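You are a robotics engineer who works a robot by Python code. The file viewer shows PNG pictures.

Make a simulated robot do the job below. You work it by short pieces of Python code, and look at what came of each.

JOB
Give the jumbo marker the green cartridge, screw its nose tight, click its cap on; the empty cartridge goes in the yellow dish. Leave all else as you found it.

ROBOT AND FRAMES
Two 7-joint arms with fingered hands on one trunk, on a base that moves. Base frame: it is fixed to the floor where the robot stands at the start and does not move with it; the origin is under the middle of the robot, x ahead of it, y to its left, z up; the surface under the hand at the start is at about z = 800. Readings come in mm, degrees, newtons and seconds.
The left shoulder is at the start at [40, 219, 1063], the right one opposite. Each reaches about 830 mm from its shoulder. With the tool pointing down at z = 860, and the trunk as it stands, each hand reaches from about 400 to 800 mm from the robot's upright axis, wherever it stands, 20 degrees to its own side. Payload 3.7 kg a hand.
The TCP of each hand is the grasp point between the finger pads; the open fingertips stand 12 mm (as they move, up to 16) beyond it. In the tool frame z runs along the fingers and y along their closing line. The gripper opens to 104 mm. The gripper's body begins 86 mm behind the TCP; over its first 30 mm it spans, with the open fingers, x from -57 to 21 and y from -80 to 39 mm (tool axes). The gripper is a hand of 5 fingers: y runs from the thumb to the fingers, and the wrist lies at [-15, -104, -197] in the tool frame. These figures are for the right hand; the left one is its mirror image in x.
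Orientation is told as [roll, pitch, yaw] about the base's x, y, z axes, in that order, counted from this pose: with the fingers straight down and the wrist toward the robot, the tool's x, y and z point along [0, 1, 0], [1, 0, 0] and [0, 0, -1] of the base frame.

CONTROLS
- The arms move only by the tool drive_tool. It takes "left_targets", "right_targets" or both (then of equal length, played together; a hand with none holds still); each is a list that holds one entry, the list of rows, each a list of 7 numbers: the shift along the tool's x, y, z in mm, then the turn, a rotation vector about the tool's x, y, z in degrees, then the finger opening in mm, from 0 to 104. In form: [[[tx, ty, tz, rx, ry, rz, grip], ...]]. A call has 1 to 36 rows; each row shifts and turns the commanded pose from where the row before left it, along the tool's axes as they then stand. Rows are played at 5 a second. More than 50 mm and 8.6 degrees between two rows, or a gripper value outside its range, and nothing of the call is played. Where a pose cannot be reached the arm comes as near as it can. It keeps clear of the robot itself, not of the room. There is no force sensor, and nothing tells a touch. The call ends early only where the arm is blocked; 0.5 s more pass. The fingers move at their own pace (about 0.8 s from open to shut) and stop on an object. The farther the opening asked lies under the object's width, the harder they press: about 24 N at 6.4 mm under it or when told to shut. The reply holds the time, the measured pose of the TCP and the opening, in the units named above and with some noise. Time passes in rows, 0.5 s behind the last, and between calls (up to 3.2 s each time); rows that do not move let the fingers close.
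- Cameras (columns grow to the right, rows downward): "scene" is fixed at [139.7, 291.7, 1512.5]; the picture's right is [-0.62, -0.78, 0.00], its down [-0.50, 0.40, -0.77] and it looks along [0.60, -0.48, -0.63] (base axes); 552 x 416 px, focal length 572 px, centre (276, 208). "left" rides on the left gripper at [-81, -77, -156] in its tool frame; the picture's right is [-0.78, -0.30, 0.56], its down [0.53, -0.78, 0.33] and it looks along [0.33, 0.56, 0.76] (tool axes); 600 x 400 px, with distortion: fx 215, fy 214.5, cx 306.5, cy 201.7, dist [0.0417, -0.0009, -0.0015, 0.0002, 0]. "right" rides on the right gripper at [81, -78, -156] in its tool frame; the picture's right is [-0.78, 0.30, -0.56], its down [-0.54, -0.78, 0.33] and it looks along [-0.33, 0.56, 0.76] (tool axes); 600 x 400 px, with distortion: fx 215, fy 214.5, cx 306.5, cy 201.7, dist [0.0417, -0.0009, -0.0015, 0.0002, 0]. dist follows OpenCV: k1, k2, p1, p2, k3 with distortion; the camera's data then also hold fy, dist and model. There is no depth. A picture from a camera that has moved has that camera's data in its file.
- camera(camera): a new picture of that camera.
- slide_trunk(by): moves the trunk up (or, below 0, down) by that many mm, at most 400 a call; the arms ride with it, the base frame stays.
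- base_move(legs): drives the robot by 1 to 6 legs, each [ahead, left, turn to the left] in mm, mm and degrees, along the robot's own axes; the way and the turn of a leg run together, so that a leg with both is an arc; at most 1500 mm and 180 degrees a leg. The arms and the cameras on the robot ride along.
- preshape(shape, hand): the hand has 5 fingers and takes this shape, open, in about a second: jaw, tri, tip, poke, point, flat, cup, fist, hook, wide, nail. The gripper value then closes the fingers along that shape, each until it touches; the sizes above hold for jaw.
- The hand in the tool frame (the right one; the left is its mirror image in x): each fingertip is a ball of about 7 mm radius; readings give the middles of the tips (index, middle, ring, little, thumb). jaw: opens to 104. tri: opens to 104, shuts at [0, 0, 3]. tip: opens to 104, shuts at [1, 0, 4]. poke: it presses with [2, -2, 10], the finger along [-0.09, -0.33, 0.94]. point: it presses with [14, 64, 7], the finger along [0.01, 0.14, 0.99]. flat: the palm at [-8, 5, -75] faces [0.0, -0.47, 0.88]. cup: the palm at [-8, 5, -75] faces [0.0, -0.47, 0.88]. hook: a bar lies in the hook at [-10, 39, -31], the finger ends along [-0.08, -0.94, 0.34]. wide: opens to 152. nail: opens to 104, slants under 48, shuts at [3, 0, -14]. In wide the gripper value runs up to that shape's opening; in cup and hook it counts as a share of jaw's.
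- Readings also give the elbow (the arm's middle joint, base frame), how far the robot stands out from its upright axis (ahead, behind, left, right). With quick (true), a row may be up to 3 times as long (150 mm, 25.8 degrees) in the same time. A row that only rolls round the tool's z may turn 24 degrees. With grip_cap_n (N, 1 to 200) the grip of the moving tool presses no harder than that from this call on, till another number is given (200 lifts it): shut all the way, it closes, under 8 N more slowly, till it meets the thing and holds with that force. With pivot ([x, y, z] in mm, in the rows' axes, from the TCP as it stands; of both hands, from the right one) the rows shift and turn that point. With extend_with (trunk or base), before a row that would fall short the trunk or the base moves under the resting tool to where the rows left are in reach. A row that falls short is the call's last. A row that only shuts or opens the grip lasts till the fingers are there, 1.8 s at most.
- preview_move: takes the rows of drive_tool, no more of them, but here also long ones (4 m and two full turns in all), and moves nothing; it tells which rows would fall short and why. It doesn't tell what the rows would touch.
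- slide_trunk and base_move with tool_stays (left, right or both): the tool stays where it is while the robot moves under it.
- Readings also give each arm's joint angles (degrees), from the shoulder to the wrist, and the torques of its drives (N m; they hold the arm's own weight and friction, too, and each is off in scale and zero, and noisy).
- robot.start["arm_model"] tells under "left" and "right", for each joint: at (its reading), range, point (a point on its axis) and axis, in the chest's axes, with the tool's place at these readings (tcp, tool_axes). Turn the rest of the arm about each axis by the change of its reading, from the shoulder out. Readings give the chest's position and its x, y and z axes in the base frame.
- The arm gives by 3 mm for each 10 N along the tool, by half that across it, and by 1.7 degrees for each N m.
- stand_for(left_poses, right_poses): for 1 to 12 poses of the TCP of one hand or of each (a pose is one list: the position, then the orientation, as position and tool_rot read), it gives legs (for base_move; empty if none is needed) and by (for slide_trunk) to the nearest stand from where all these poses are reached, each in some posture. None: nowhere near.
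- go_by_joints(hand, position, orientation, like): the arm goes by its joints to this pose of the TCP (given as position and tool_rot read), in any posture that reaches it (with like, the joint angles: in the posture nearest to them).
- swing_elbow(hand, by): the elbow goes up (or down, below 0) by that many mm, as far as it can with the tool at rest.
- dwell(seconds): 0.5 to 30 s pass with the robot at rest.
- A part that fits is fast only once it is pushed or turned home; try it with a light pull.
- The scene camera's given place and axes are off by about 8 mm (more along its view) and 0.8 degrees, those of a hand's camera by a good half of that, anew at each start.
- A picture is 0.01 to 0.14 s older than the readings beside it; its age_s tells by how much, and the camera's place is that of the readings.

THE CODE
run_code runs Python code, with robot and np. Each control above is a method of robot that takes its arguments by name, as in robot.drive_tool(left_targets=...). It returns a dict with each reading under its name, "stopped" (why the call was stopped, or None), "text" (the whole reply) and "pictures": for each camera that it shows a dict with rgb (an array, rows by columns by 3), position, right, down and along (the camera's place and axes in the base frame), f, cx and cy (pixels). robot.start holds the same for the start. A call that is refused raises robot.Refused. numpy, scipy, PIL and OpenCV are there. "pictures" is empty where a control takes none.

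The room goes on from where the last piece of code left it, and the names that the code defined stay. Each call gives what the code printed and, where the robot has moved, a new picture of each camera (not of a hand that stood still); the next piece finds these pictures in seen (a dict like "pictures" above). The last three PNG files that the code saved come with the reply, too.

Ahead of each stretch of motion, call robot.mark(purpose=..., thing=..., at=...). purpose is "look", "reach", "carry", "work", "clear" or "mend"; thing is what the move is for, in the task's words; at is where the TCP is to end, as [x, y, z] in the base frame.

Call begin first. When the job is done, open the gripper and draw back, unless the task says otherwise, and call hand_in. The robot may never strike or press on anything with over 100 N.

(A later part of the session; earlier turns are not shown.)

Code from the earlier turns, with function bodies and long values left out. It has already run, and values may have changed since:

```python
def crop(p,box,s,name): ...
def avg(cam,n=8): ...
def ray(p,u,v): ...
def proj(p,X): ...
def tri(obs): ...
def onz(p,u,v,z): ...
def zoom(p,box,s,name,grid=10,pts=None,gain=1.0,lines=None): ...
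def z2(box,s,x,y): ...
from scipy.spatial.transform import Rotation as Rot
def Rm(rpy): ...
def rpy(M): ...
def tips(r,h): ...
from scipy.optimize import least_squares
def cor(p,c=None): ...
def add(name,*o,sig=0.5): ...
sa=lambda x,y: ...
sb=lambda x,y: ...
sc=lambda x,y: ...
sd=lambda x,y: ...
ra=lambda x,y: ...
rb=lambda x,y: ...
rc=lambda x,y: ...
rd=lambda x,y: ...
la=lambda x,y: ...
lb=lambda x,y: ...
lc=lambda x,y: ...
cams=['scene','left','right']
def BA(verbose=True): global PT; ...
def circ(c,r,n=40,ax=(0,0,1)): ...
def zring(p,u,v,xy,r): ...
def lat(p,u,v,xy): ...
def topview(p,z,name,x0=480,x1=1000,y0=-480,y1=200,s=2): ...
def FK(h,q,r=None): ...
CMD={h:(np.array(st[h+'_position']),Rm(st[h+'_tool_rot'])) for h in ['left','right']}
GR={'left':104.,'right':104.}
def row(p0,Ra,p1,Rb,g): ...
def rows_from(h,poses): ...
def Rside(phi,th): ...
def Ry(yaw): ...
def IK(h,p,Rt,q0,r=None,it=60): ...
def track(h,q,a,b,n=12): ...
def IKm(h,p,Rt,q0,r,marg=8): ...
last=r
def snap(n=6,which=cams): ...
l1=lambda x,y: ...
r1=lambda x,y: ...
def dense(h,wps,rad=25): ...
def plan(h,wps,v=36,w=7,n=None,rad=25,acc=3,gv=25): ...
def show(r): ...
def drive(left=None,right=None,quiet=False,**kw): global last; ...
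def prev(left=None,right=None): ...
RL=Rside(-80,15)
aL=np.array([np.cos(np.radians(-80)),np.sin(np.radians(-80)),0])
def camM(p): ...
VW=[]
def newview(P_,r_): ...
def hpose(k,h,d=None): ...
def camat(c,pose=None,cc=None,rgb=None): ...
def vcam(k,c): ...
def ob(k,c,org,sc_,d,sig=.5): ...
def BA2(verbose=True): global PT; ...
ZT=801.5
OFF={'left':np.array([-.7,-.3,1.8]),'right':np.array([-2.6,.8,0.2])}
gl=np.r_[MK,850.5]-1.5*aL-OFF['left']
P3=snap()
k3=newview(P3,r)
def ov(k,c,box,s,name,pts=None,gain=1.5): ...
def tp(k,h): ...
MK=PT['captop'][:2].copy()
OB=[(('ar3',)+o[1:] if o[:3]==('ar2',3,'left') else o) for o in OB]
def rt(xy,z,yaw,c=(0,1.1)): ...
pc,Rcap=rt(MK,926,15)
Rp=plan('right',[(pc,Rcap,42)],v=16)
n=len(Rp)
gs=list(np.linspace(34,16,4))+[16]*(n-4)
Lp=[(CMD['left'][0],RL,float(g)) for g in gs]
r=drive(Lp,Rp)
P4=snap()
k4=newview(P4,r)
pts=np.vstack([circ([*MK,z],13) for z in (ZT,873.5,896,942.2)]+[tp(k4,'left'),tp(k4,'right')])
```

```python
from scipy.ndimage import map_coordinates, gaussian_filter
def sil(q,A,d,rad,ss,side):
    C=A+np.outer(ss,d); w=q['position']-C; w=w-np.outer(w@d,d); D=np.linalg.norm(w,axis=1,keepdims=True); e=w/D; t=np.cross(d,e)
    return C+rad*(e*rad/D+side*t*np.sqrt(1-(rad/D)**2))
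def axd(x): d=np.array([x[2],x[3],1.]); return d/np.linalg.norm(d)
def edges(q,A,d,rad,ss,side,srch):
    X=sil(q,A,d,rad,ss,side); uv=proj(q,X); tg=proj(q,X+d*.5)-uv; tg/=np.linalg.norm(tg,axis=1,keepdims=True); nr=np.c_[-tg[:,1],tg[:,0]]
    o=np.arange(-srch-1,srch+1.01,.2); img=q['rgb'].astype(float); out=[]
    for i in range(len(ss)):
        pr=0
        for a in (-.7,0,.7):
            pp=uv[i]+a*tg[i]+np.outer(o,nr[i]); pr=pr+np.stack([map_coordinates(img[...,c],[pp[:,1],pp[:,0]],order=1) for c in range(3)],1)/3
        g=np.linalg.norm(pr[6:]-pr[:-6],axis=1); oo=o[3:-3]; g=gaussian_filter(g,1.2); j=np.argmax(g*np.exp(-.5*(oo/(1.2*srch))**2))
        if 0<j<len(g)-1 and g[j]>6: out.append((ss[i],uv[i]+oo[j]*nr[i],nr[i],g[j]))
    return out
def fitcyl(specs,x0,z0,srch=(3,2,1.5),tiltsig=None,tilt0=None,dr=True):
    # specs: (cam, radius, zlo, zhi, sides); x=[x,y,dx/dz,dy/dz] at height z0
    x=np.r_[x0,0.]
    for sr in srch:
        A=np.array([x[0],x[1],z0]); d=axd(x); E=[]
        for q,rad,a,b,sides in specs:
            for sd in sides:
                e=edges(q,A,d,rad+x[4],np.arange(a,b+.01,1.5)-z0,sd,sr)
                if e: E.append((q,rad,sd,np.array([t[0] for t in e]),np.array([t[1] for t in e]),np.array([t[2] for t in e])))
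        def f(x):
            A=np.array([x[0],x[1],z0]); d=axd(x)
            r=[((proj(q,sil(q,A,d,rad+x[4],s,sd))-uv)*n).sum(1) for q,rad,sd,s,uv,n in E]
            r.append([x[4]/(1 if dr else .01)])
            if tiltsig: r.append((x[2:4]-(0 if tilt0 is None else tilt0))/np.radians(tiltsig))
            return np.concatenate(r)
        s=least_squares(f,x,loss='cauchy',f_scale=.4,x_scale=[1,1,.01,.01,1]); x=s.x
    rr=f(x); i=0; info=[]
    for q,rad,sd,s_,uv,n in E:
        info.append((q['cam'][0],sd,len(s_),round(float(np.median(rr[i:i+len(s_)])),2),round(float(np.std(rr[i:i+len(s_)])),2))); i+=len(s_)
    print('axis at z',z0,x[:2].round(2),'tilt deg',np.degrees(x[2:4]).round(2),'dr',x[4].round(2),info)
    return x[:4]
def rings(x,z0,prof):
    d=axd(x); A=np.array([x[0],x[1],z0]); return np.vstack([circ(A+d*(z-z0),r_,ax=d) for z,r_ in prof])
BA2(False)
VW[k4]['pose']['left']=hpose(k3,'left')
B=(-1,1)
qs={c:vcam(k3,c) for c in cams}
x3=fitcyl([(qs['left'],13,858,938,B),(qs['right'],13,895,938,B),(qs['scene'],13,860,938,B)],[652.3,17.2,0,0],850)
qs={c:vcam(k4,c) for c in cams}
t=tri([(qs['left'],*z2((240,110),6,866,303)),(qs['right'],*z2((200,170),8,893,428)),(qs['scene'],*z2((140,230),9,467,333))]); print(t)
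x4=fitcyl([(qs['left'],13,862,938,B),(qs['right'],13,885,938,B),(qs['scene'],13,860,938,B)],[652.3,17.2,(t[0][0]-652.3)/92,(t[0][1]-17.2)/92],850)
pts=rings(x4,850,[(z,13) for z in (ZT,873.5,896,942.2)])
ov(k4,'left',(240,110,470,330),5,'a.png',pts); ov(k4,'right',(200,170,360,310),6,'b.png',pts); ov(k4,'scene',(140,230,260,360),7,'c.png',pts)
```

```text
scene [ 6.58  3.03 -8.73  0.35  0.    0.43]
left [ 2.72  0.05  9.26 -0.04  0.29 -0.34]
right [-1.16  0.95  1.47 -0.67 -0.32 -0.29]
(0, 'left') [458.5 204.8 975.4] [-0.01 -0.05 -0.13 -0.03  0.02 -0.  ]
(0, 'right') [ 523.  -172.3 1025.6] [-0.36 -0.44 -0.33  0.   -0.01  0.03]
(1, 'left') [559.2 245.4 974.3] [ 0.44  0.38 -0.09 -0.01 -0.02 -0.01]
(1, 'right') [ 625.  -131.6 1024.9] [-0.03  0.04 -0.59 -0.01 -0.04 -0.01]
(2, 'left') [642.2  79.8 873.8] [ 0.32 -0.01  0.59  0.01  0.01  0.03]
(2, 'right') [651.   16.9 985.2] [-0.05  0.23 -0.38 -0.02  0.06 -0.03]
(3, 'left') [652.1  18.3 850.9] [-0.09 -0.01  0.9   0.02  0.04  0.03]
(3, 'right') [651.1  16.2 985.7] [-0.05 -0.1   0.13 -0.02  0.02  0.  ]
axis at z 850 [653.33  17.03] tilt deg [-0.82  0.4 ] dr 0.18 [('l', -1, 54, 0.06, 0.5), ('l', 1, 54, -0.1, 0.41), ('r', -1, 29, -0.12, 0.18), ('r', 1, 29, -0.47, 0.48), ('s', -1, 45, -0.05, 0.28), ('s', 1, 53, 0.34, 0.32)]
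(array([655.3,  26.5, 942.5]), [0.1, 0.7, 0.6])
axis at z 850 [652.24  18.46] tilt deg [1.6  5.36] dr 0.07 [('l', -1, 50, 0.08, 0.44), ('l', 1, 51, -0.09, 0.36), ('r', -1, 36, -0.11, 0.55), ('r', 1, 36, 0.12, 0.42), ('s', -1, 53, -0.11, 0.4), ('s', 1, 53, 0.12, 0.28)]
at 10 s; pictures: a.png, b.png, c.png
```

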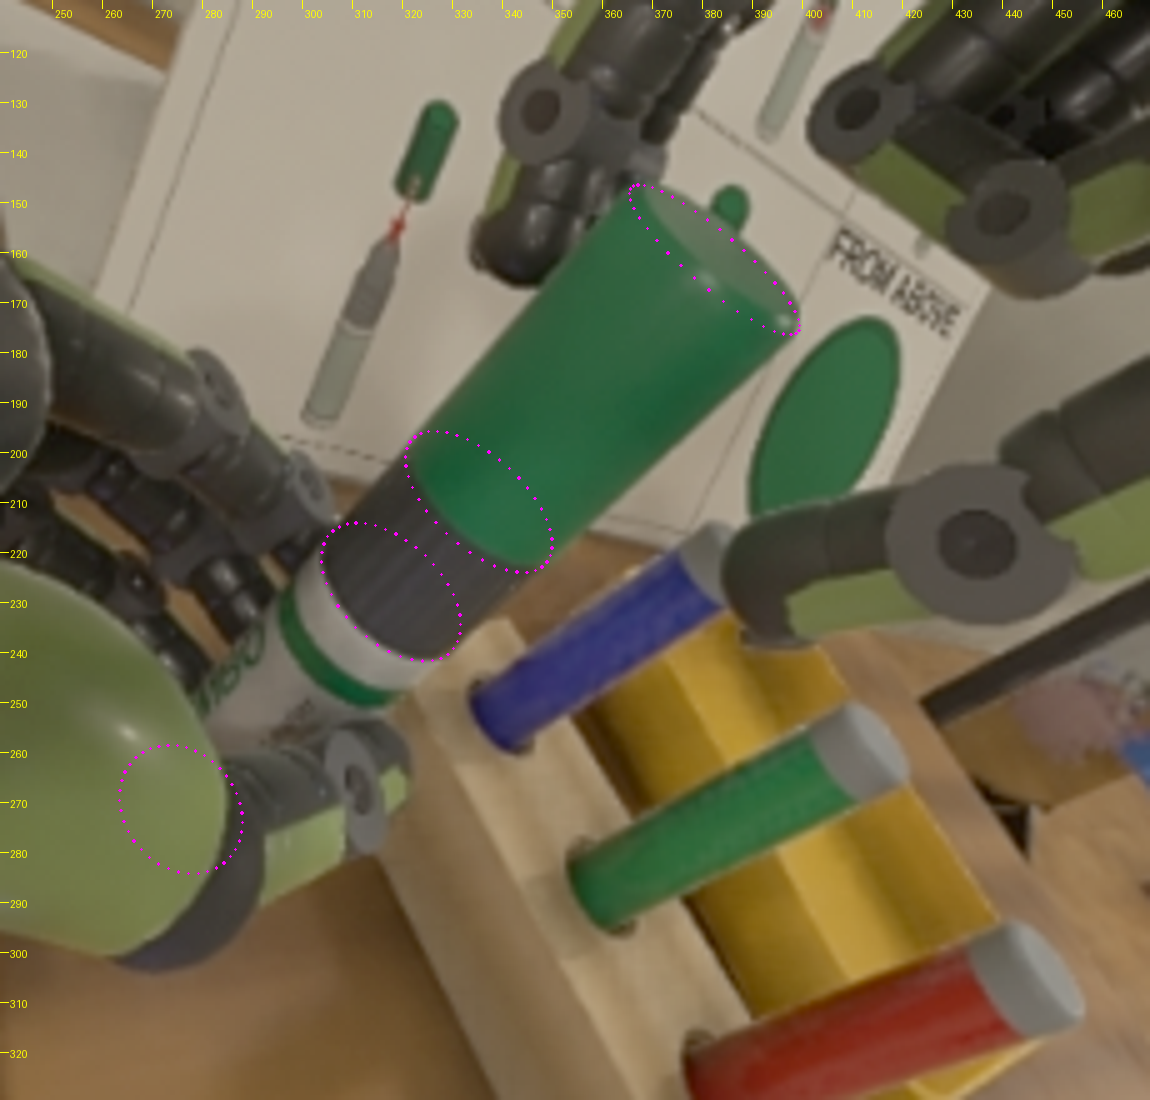

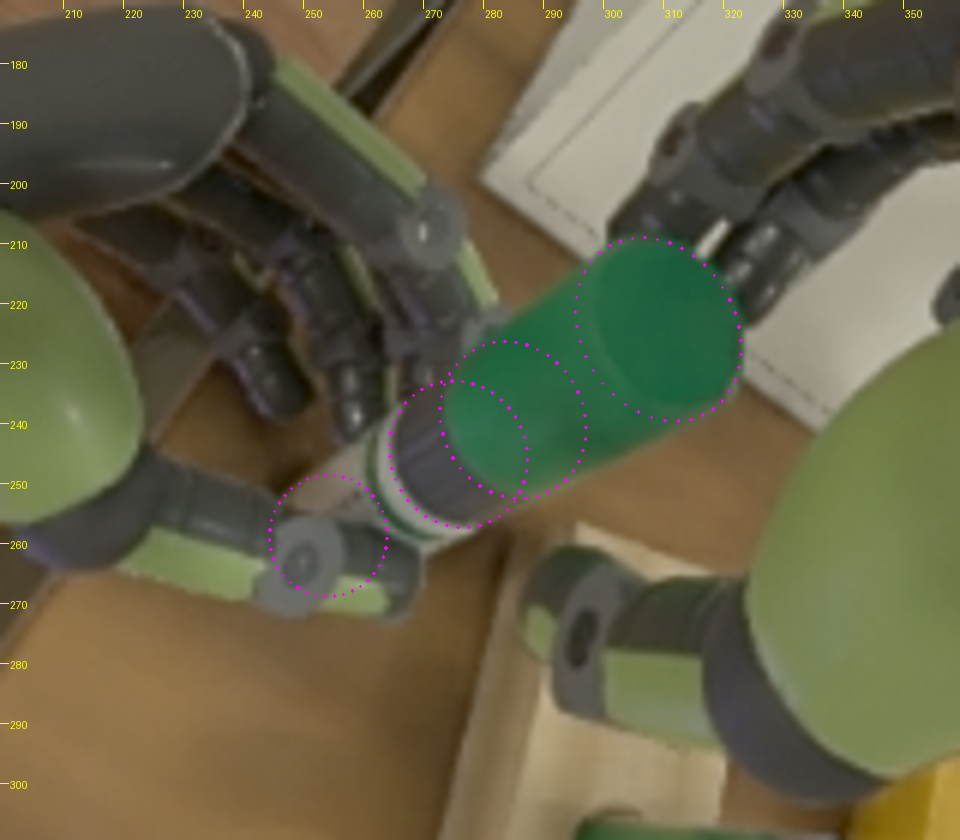

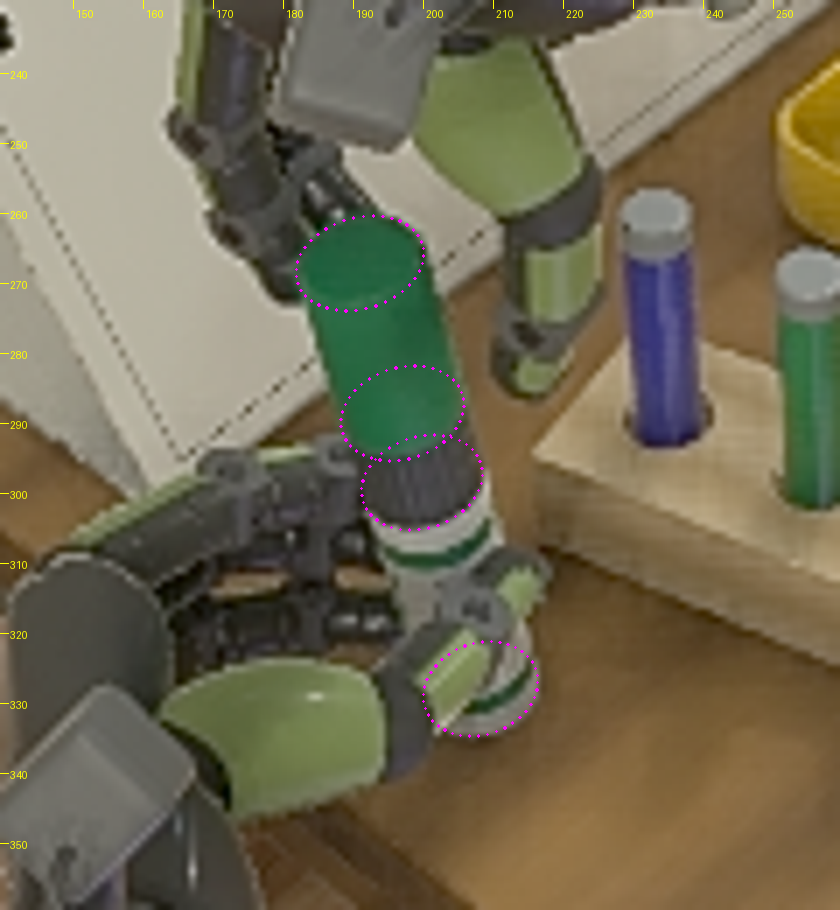

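```python
def align(d):
    d=np.array(d,float)/np.linalg.norm(d); a=np.cross(d,[0,0,1]); s=np.linalg.norm(a)
    return Rot.from_rotvec(a/s*np.arcsin(s)).as_matrix()
d=axd([0,0,*np.radians([2.0,5.2])]); Q=align(d)
A=np.array([652.3,18.4,850]); bot=A-d*47.4; hdir=np.r_[d[:2]/np.linalg.norm(d[:2]),0]
piv=np.r_[(bot+13*hdir)[:2],ZT]
ptrue=CMD['left'][0]+OFF['left']
pnew=piv+Q@(ptrue-piv)-OFF['left']; RL=Q@RL
MK=(piv+Q@(A-piv))[:2]; print(MK,pnew,CMD['left'][0])
OFF['right']=np.array([-1.7,-0.2,0.0])
Lp=plan('left',[(pnew,RL,16)],n=4); pc,Rcap=rt(MK,926,15); Rp=plan('right',[(pc,Rcap,38)],n=4)
robot.mark(purpose="mend",thing="jumbo marker's barrel",at=[float(x) for x in pnew])
r=drive(Lp,Rp)
P5=snap(); k5=newview(P5,r)
qs={c:vcam(k5,c) for c in cams}
x5=fitcyl([(qs['left'],13,862,938,B),(qs['right'],13,885,938,B),(qs['scene'],13,860,938,B)],[*MK,0,0],850)
pts=np.vstack([rings(x5,850,[(z,13) for z in (ZT,873.5,896,942.2)]),tp(k5,'right')])
ov(k5,'left',(240,110,470,330),6,'a.png',pts); ov(k5,'right',(200,170,360,310),7,'b.png',pts); ov(k5,'scene',(140,230,260,360),7,'c.png',pts)
```

```text
[650.62915482  14.05580253] [651.05087546  14.68671572 847.68081705] [652.73952773  19.07721163 848.7       ]
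left [650.8, 13.4, 848.9] [-70.2, -2.5, 9.6] w 19.0 | err [-0.3 -1.3  1.2] [-0.   0.4 -0.3]
   tips [[-7.4, 15.8, 4.0], [11.2, 17.1, 4.8], [27.0, 14.2, 0.2], [43.4, 14.3, -12.5], [-0.9, -17.7, 3.2]] 
   q [28.3, 21.5, -37.4, 102.8, 33.4, -35.1, 77.9] elbow [300.3, 362.6, 812.3] tq [11.28, 0.27, 3.19, 4.83, 0.14, 0.8, -0.25]
right [649.6, 13.4, 926.1] [0.0, 0.3, 15.1] w 37.3 | err [-1.7 -0.6  0.1] [-0.1  0.3  0.1]
   tips [[9.6, 26.3, 3.6], [-9.9, 25.2, 4.2], [-25.2, -7.4, -55.7], [-36.4, -8.4, -62.4], [0.0, -27.5, 2.8]] 
   q [79.6, 21.6, -64.9, 95.4, -127.7, 88.8, -130.3] elbow [439.4, -279.6, 1020.6] tq [16.47, 1.12, 5.65, 1.8, -0.59, -0.57, -0.16]
t 11.6 chest [104.1, 39.6, 1065.0] stopped: None
axis at z 850 [650.43  13.54] tilt deg [-0.71  0.56] dr 0.15 [('l', -1, 49, 0.11, 0.43), ('l', 1, 51, -0.09, 0.34), ('r', -1, 36, -0.08, 0.18), ('r', 1, 36, -0.31, 0.39), ('s', -1, 52, 0.08, 0.22), ('s', 1, 52, 0.28, 0.49)]
at 12 s; pictures: scene, right, left, a.png, b.png, c.png
```

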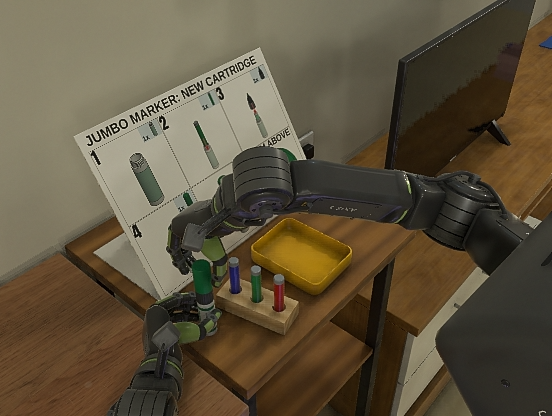

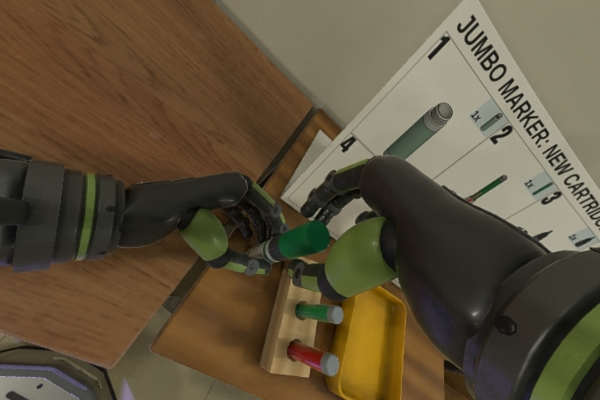

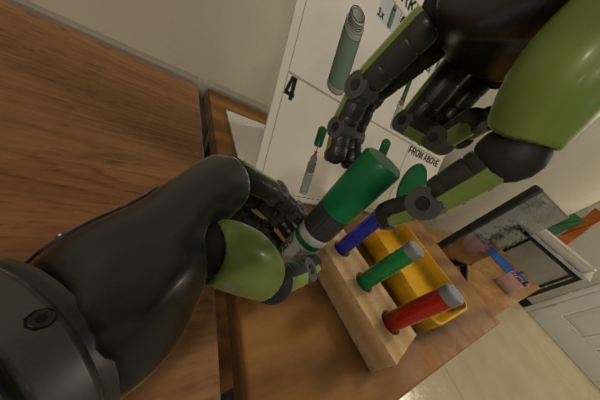

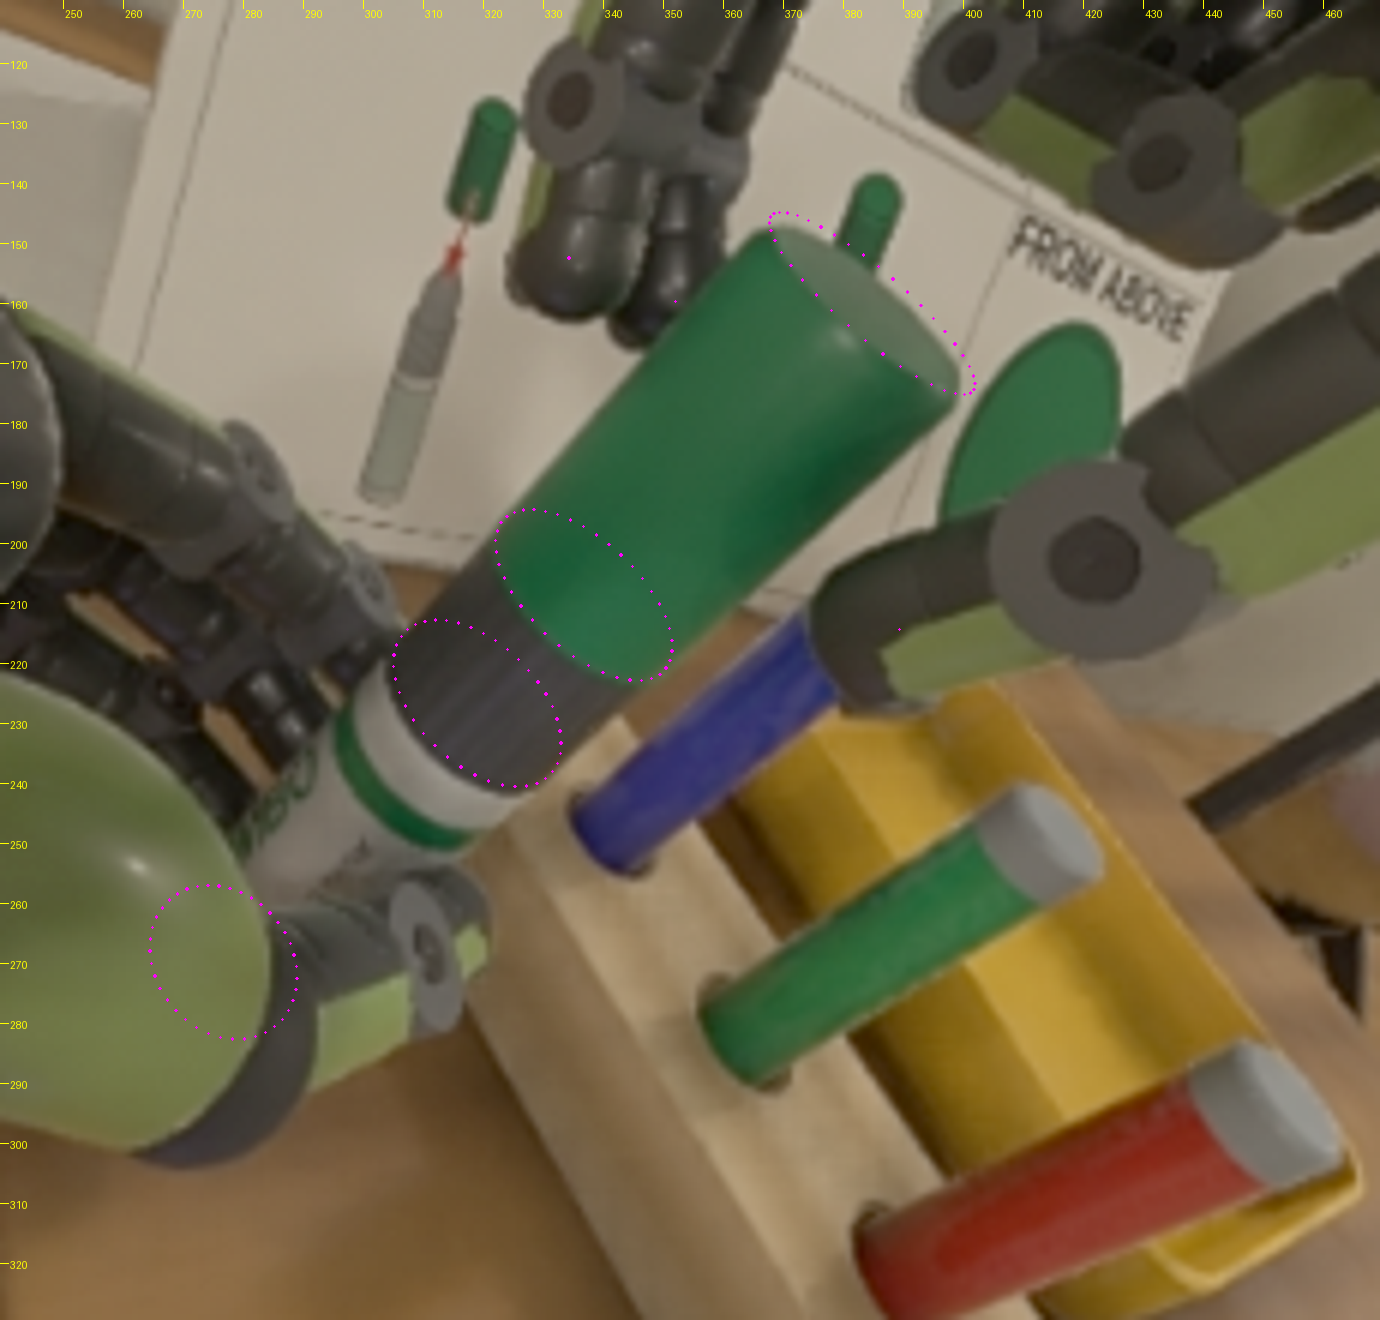

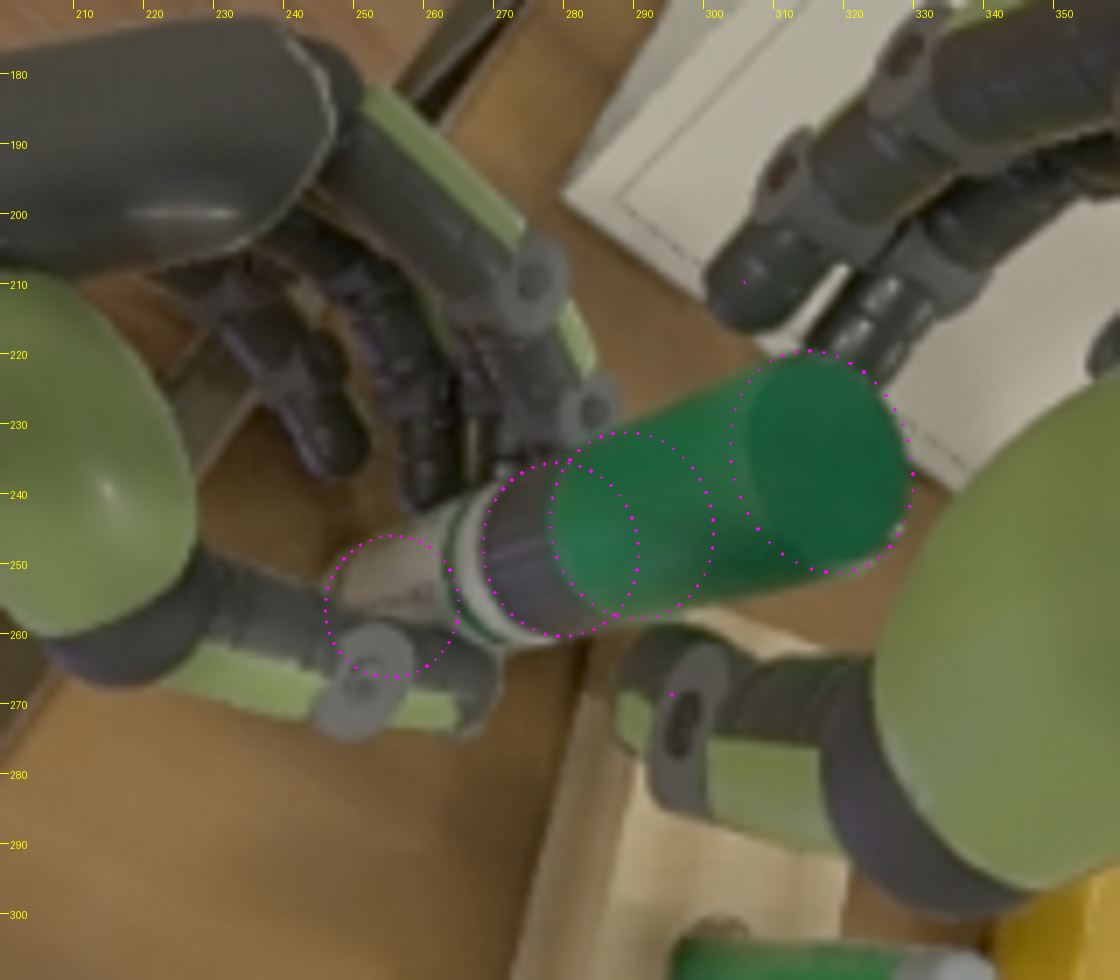

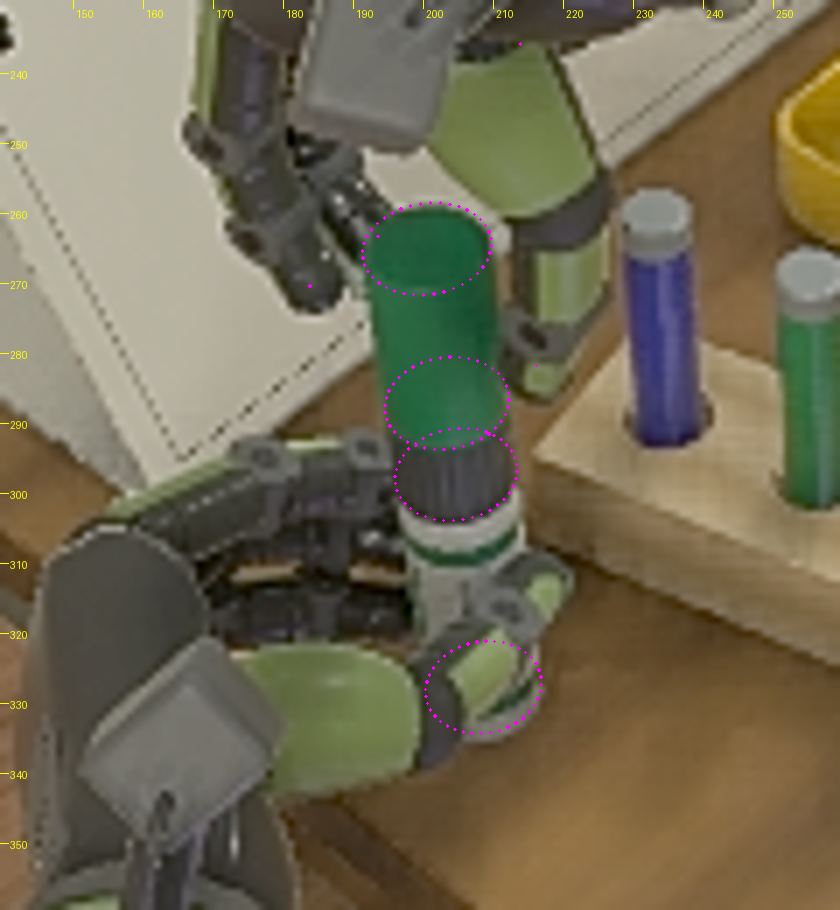

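```python
def here(h,dz=0,g=None,n=1): return [(CMD[h][0]+[0,0,dz],CMD[h][1],GR[h] if g is None else float(g))]*n
robot.mark(purpose="work",thing="cap",at=[float(x) for x in pc+[0,0,16]])
Rp=here('right',g=28)+here('right',g=16)+here('right',g=16)+[(pc+[0,0,z],Rcap,16.) for z in (2,5,8,12,16)]
r=drive(right=Rp)
def look(n=6,keepleft=True):
    global qs,kk
    P_=snap(n); kk=newview(P_,last); qs={c:vcam(kk,c) for c in cams}; return kk
def three(pts=None,bl=(240,90,470,320),br=(200,170,360,310),bs=(140,220,260,360)):
    ov(kk,'left',bl,5.5,'a.png',pts); ov(kk,'right',br,6,'b.png',pts); ov(kk,'scene',bs,6,'c.png',pts)
k6=look(); three()
```

```text
left [650.7, 13.2, 848.9] [-70.2, -2.4, 9.6] w 19.3 | err [-0.4 -1.5  1.2] [-0.   0.5 -0.3]
   tips [[-7.4, 15.8, 4.0], [11.2, 17.1, 4.8], [27.7, 12.9, -0.5], [43.4, 14.3, -12.5], [-0.2, -17.3, 2.7]] 
   q [28.3, 21.5, -37.4, 102.8, 33.4, -35.1, 78.0] elbow [295.2, 363.7, 810.7] tq [11.26, -0.07, 3.62, 4.58, -0.01, 0.77, -0.22]
right [650.6, 12.7, 942.1] [0.1, 0.3, 15.1] w 20.1 | err [-0.7 -1.3  0.1] [0.  0.3 0.1]
   tips [[7.6, 16.6, 4.4], [-8.5, 17.2, 3.4], [-24.7, -3.6, -66.1], [-37.5, -6.5, -70.0], [-0.5, -17.4, 2.9]] 
   q [81.3, 21.2, -64.3, 94.7, -126.3, 89.8, -130.7] elbow [443.2, -276.8, 1027.3] tq [15.98, 1.67, 5.69, 1.62, -0.73, -0.6, -0.14]
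t 15.1 chest [103.9, 39.5, 1065.0] stopped: None
at 15 s; pictures: scene, right, a.png, b.png, c.png
```

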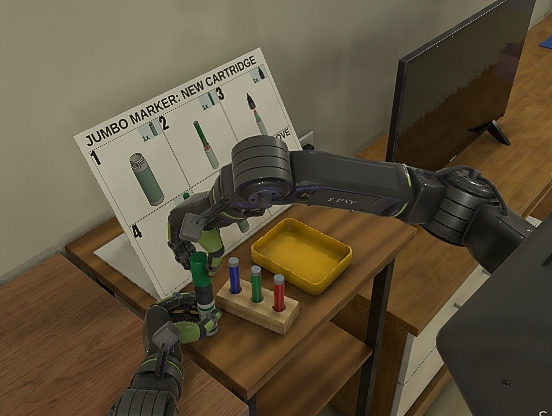

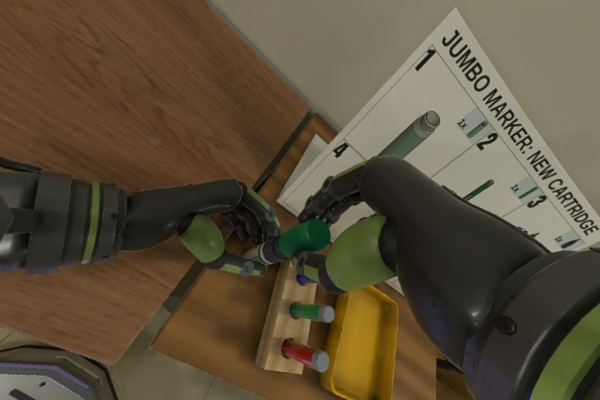

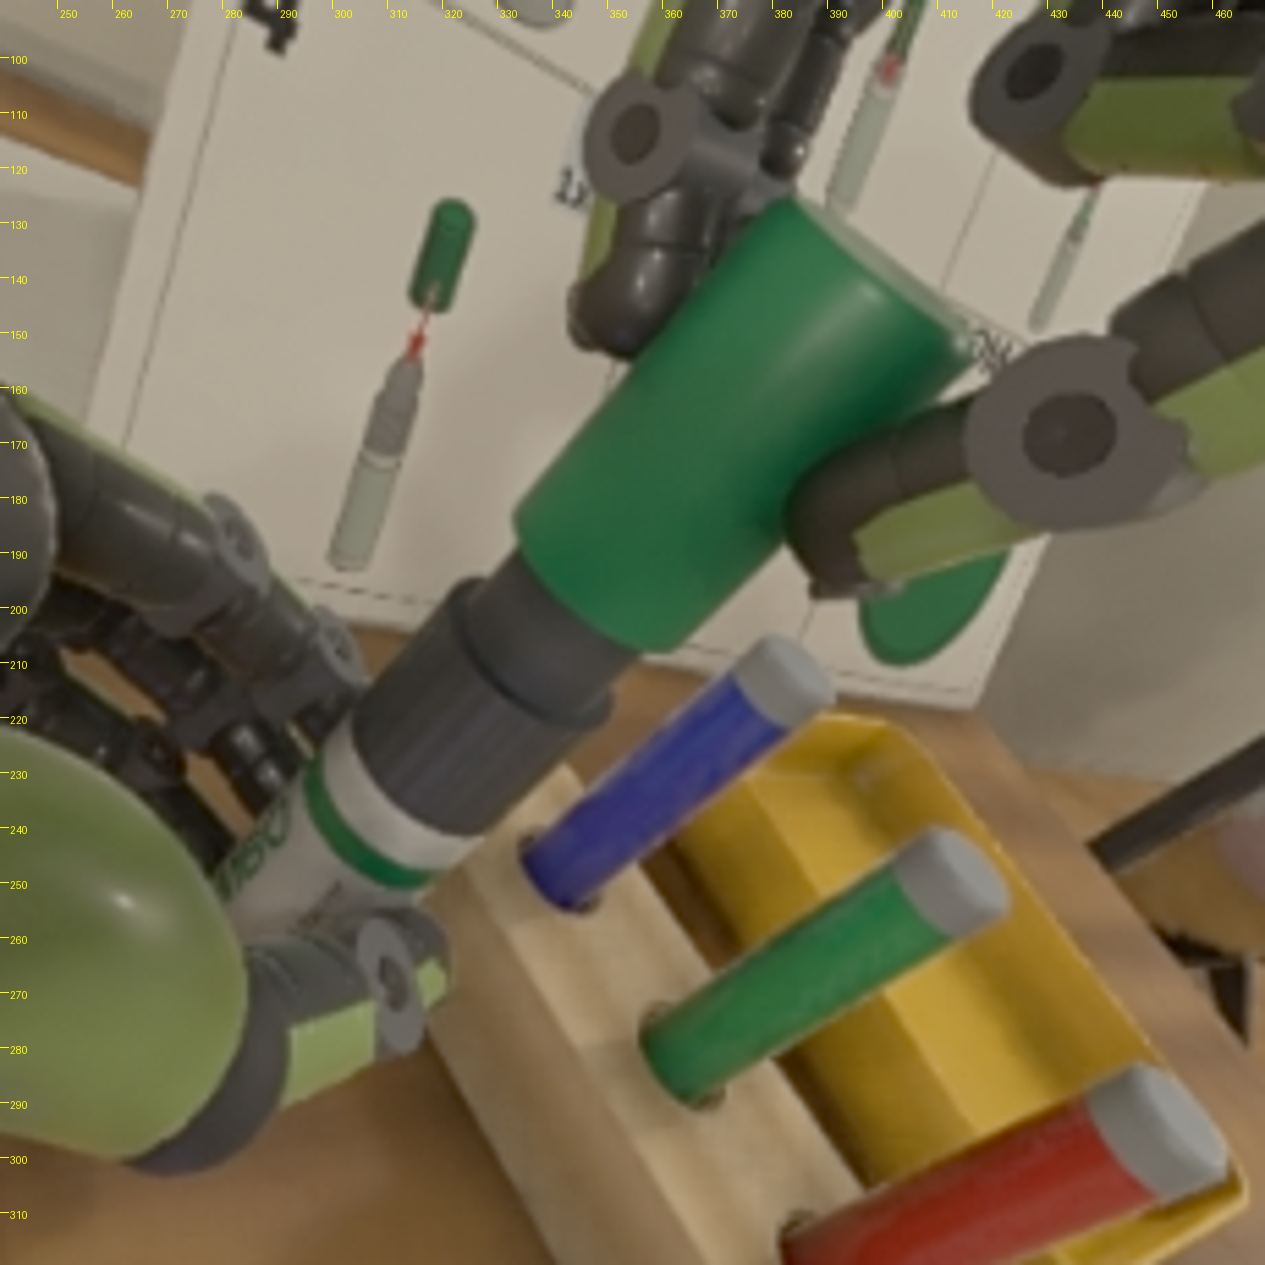

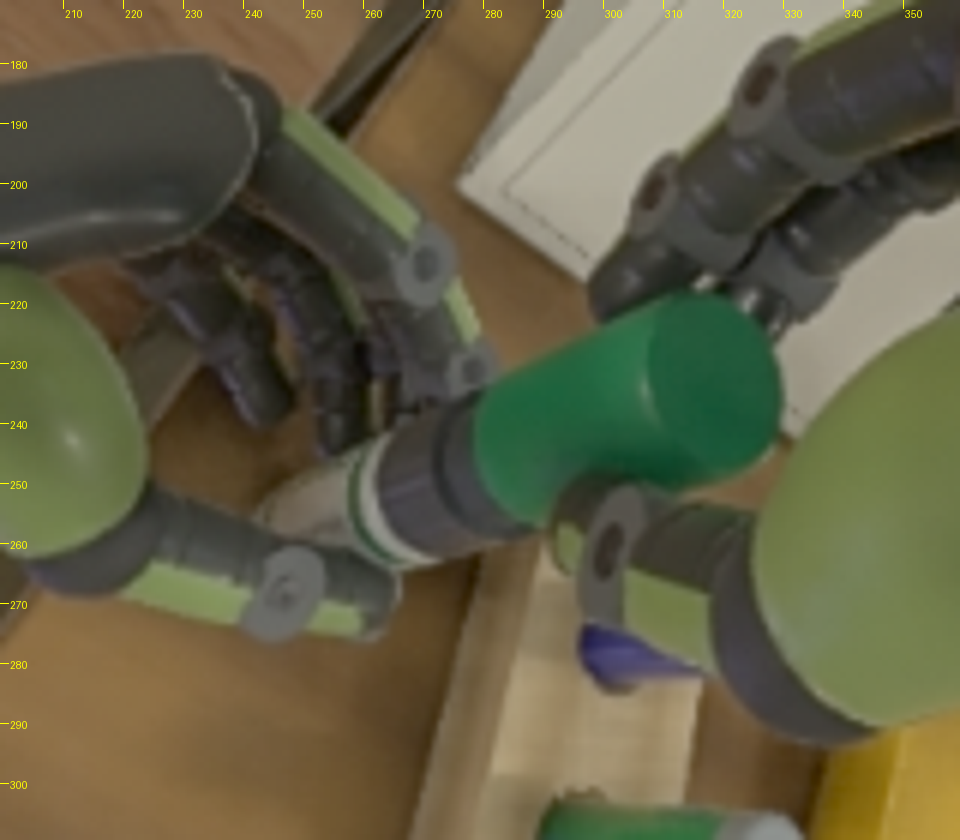

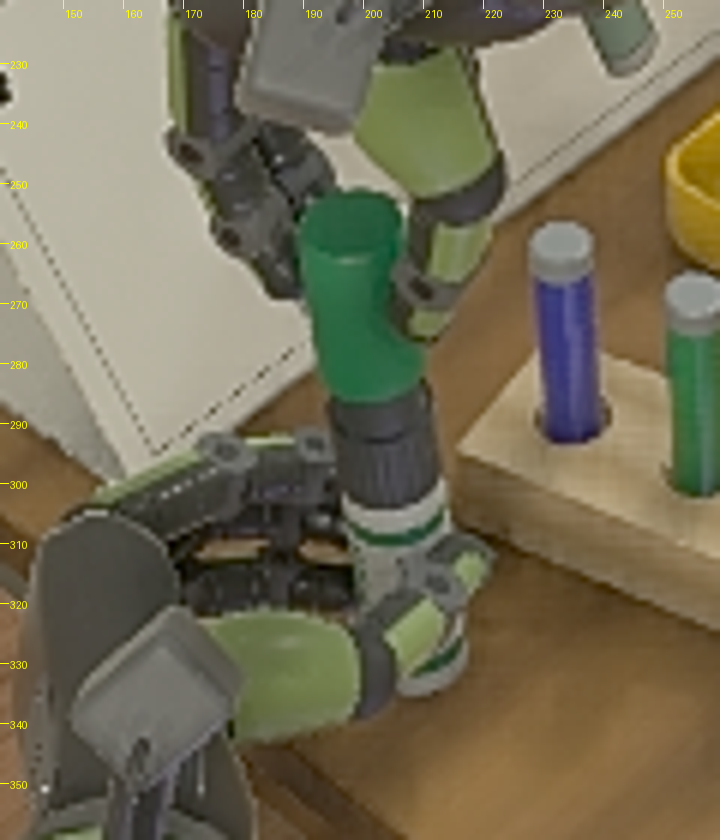

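```python
xc=fitcyl([(qs['left'],13,913,953,B),(qs['right'],13,913,953,B),(qs['scene'],13,913,953,B)],[649.5,14.2,0,0],935)
xb=fitcyl([(qs['left'],13,856,894,B),(qs['right'],13,860,894,B),(qs['scene'],13,856,894,B)],[650.2,13.8,0,0],875)
zl=lambda x,y:z2((240,90),5.5,x,y)
print('capbot',zring(qs['left'],*zl(562,603),xc[:2],13),'shoulder',zring(qs['left'],*zl(505,693),xb[:2],13),'nosebot',zring(qs['left'],*zl(397,802),xb[:2],13))
CAPS=np.array([563,-4.])
ps,Rs=rt(CAPS,832.3,10)
Rp=plan('right',[(pc+[0,0,72],Rcap,16,18),(np.r_[ps[:2]+[12,3],990],Rs,16,45),(ps+[0,0,60],Rs,16,10),(ps+[0,0,8],Rs,16)],v=30)
print(len(Rp))
if prev(right=Rp):
    robot.mark(purpose="carry",thing="cap",at=[float(x) for x in ps])
    r=drive(right=Rp); k7=look()
    three(bl=(240,120,470,400),br=(160,150,360,330),bs=(140,230,300,400))
```

```text
axis at z 935 [651.84  13.27] tilt deg [-0.36  1.6 ] dr 1.3 [('l', -1, 27, -0.09, 0.2), ('l', 1, 10, 2.06, 0.69), ('r', -1, 27, -0.0, 0.11), ('r', 1, 25, -0.08, 0.64), ('s', -1, 27, 0.26, 0.22), ('s', 1, 25, -0.46, 1.02)]
axis at z 875 [649.28  14.71] tilt deg [0.59 1.54] dr -0.06 [('l', -1, 25, -0.1, 0.34), ('l', 1, 25, 0.13, 0.45), ('r', -1, 23, 0.1, 0.59), ('r', 1, 23, -0.68, 0.4), ('s', -1, 26, -0.11, 0.44), ('s', 1, 26, 0.11, 0.33)]
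capbot 909.2 shoulder 896.7 nosebot 873.2
12
every row is in reach
left [650.7, 13.3, 849.0] [-70.2, -2.4, 9.6] w 19.3 | err [-0.4 -1.4  1.3] [-0.   0.5 -0.3]
   tips [[-7.4, 15.8, 4.0], [11.2, 17.1, 4.8], [27.7, 12.9, -0.5], [43.4, 14.3, -12.5], [-0.2, -17.3, 2.7]] 
   q [28.8, 21.8, -37.7, 103.0, 33.3, -35.3, 78.7] elbow [298.7, 365.0, 808.5] tq [10.91, -0.24, 3.47, 4.67, -0.05, 0.75, -0.22]
right [562.4, -5.0, 841.2] [0.0, 0.2, 10.2] w 20.3 | err [-1.2 -1.   0.9] [-0.   0.2  0.2]
   tips [[9.3, 15.6, 2.9], [-9.5, 16.5, 2.7], [-24.7, -3.6, -66.1], [-37.5, -6.5, -70.0], [-0.5, -17.4, 2.9]] 
   q [72.3, 30.2, -74.8, 117.8, -136.2, 90.7, -109.9] elbow [418.0, -321.5, 979.5] tq [14.28, 0.83, 6.07, 2.1, -0.75, -0.37, -0.15]
t 18.2 chest [104.0, 39.7, 1061.9] stopped: None
at 18 s; pictures: scene, right, a.png, b.png, c.png
```

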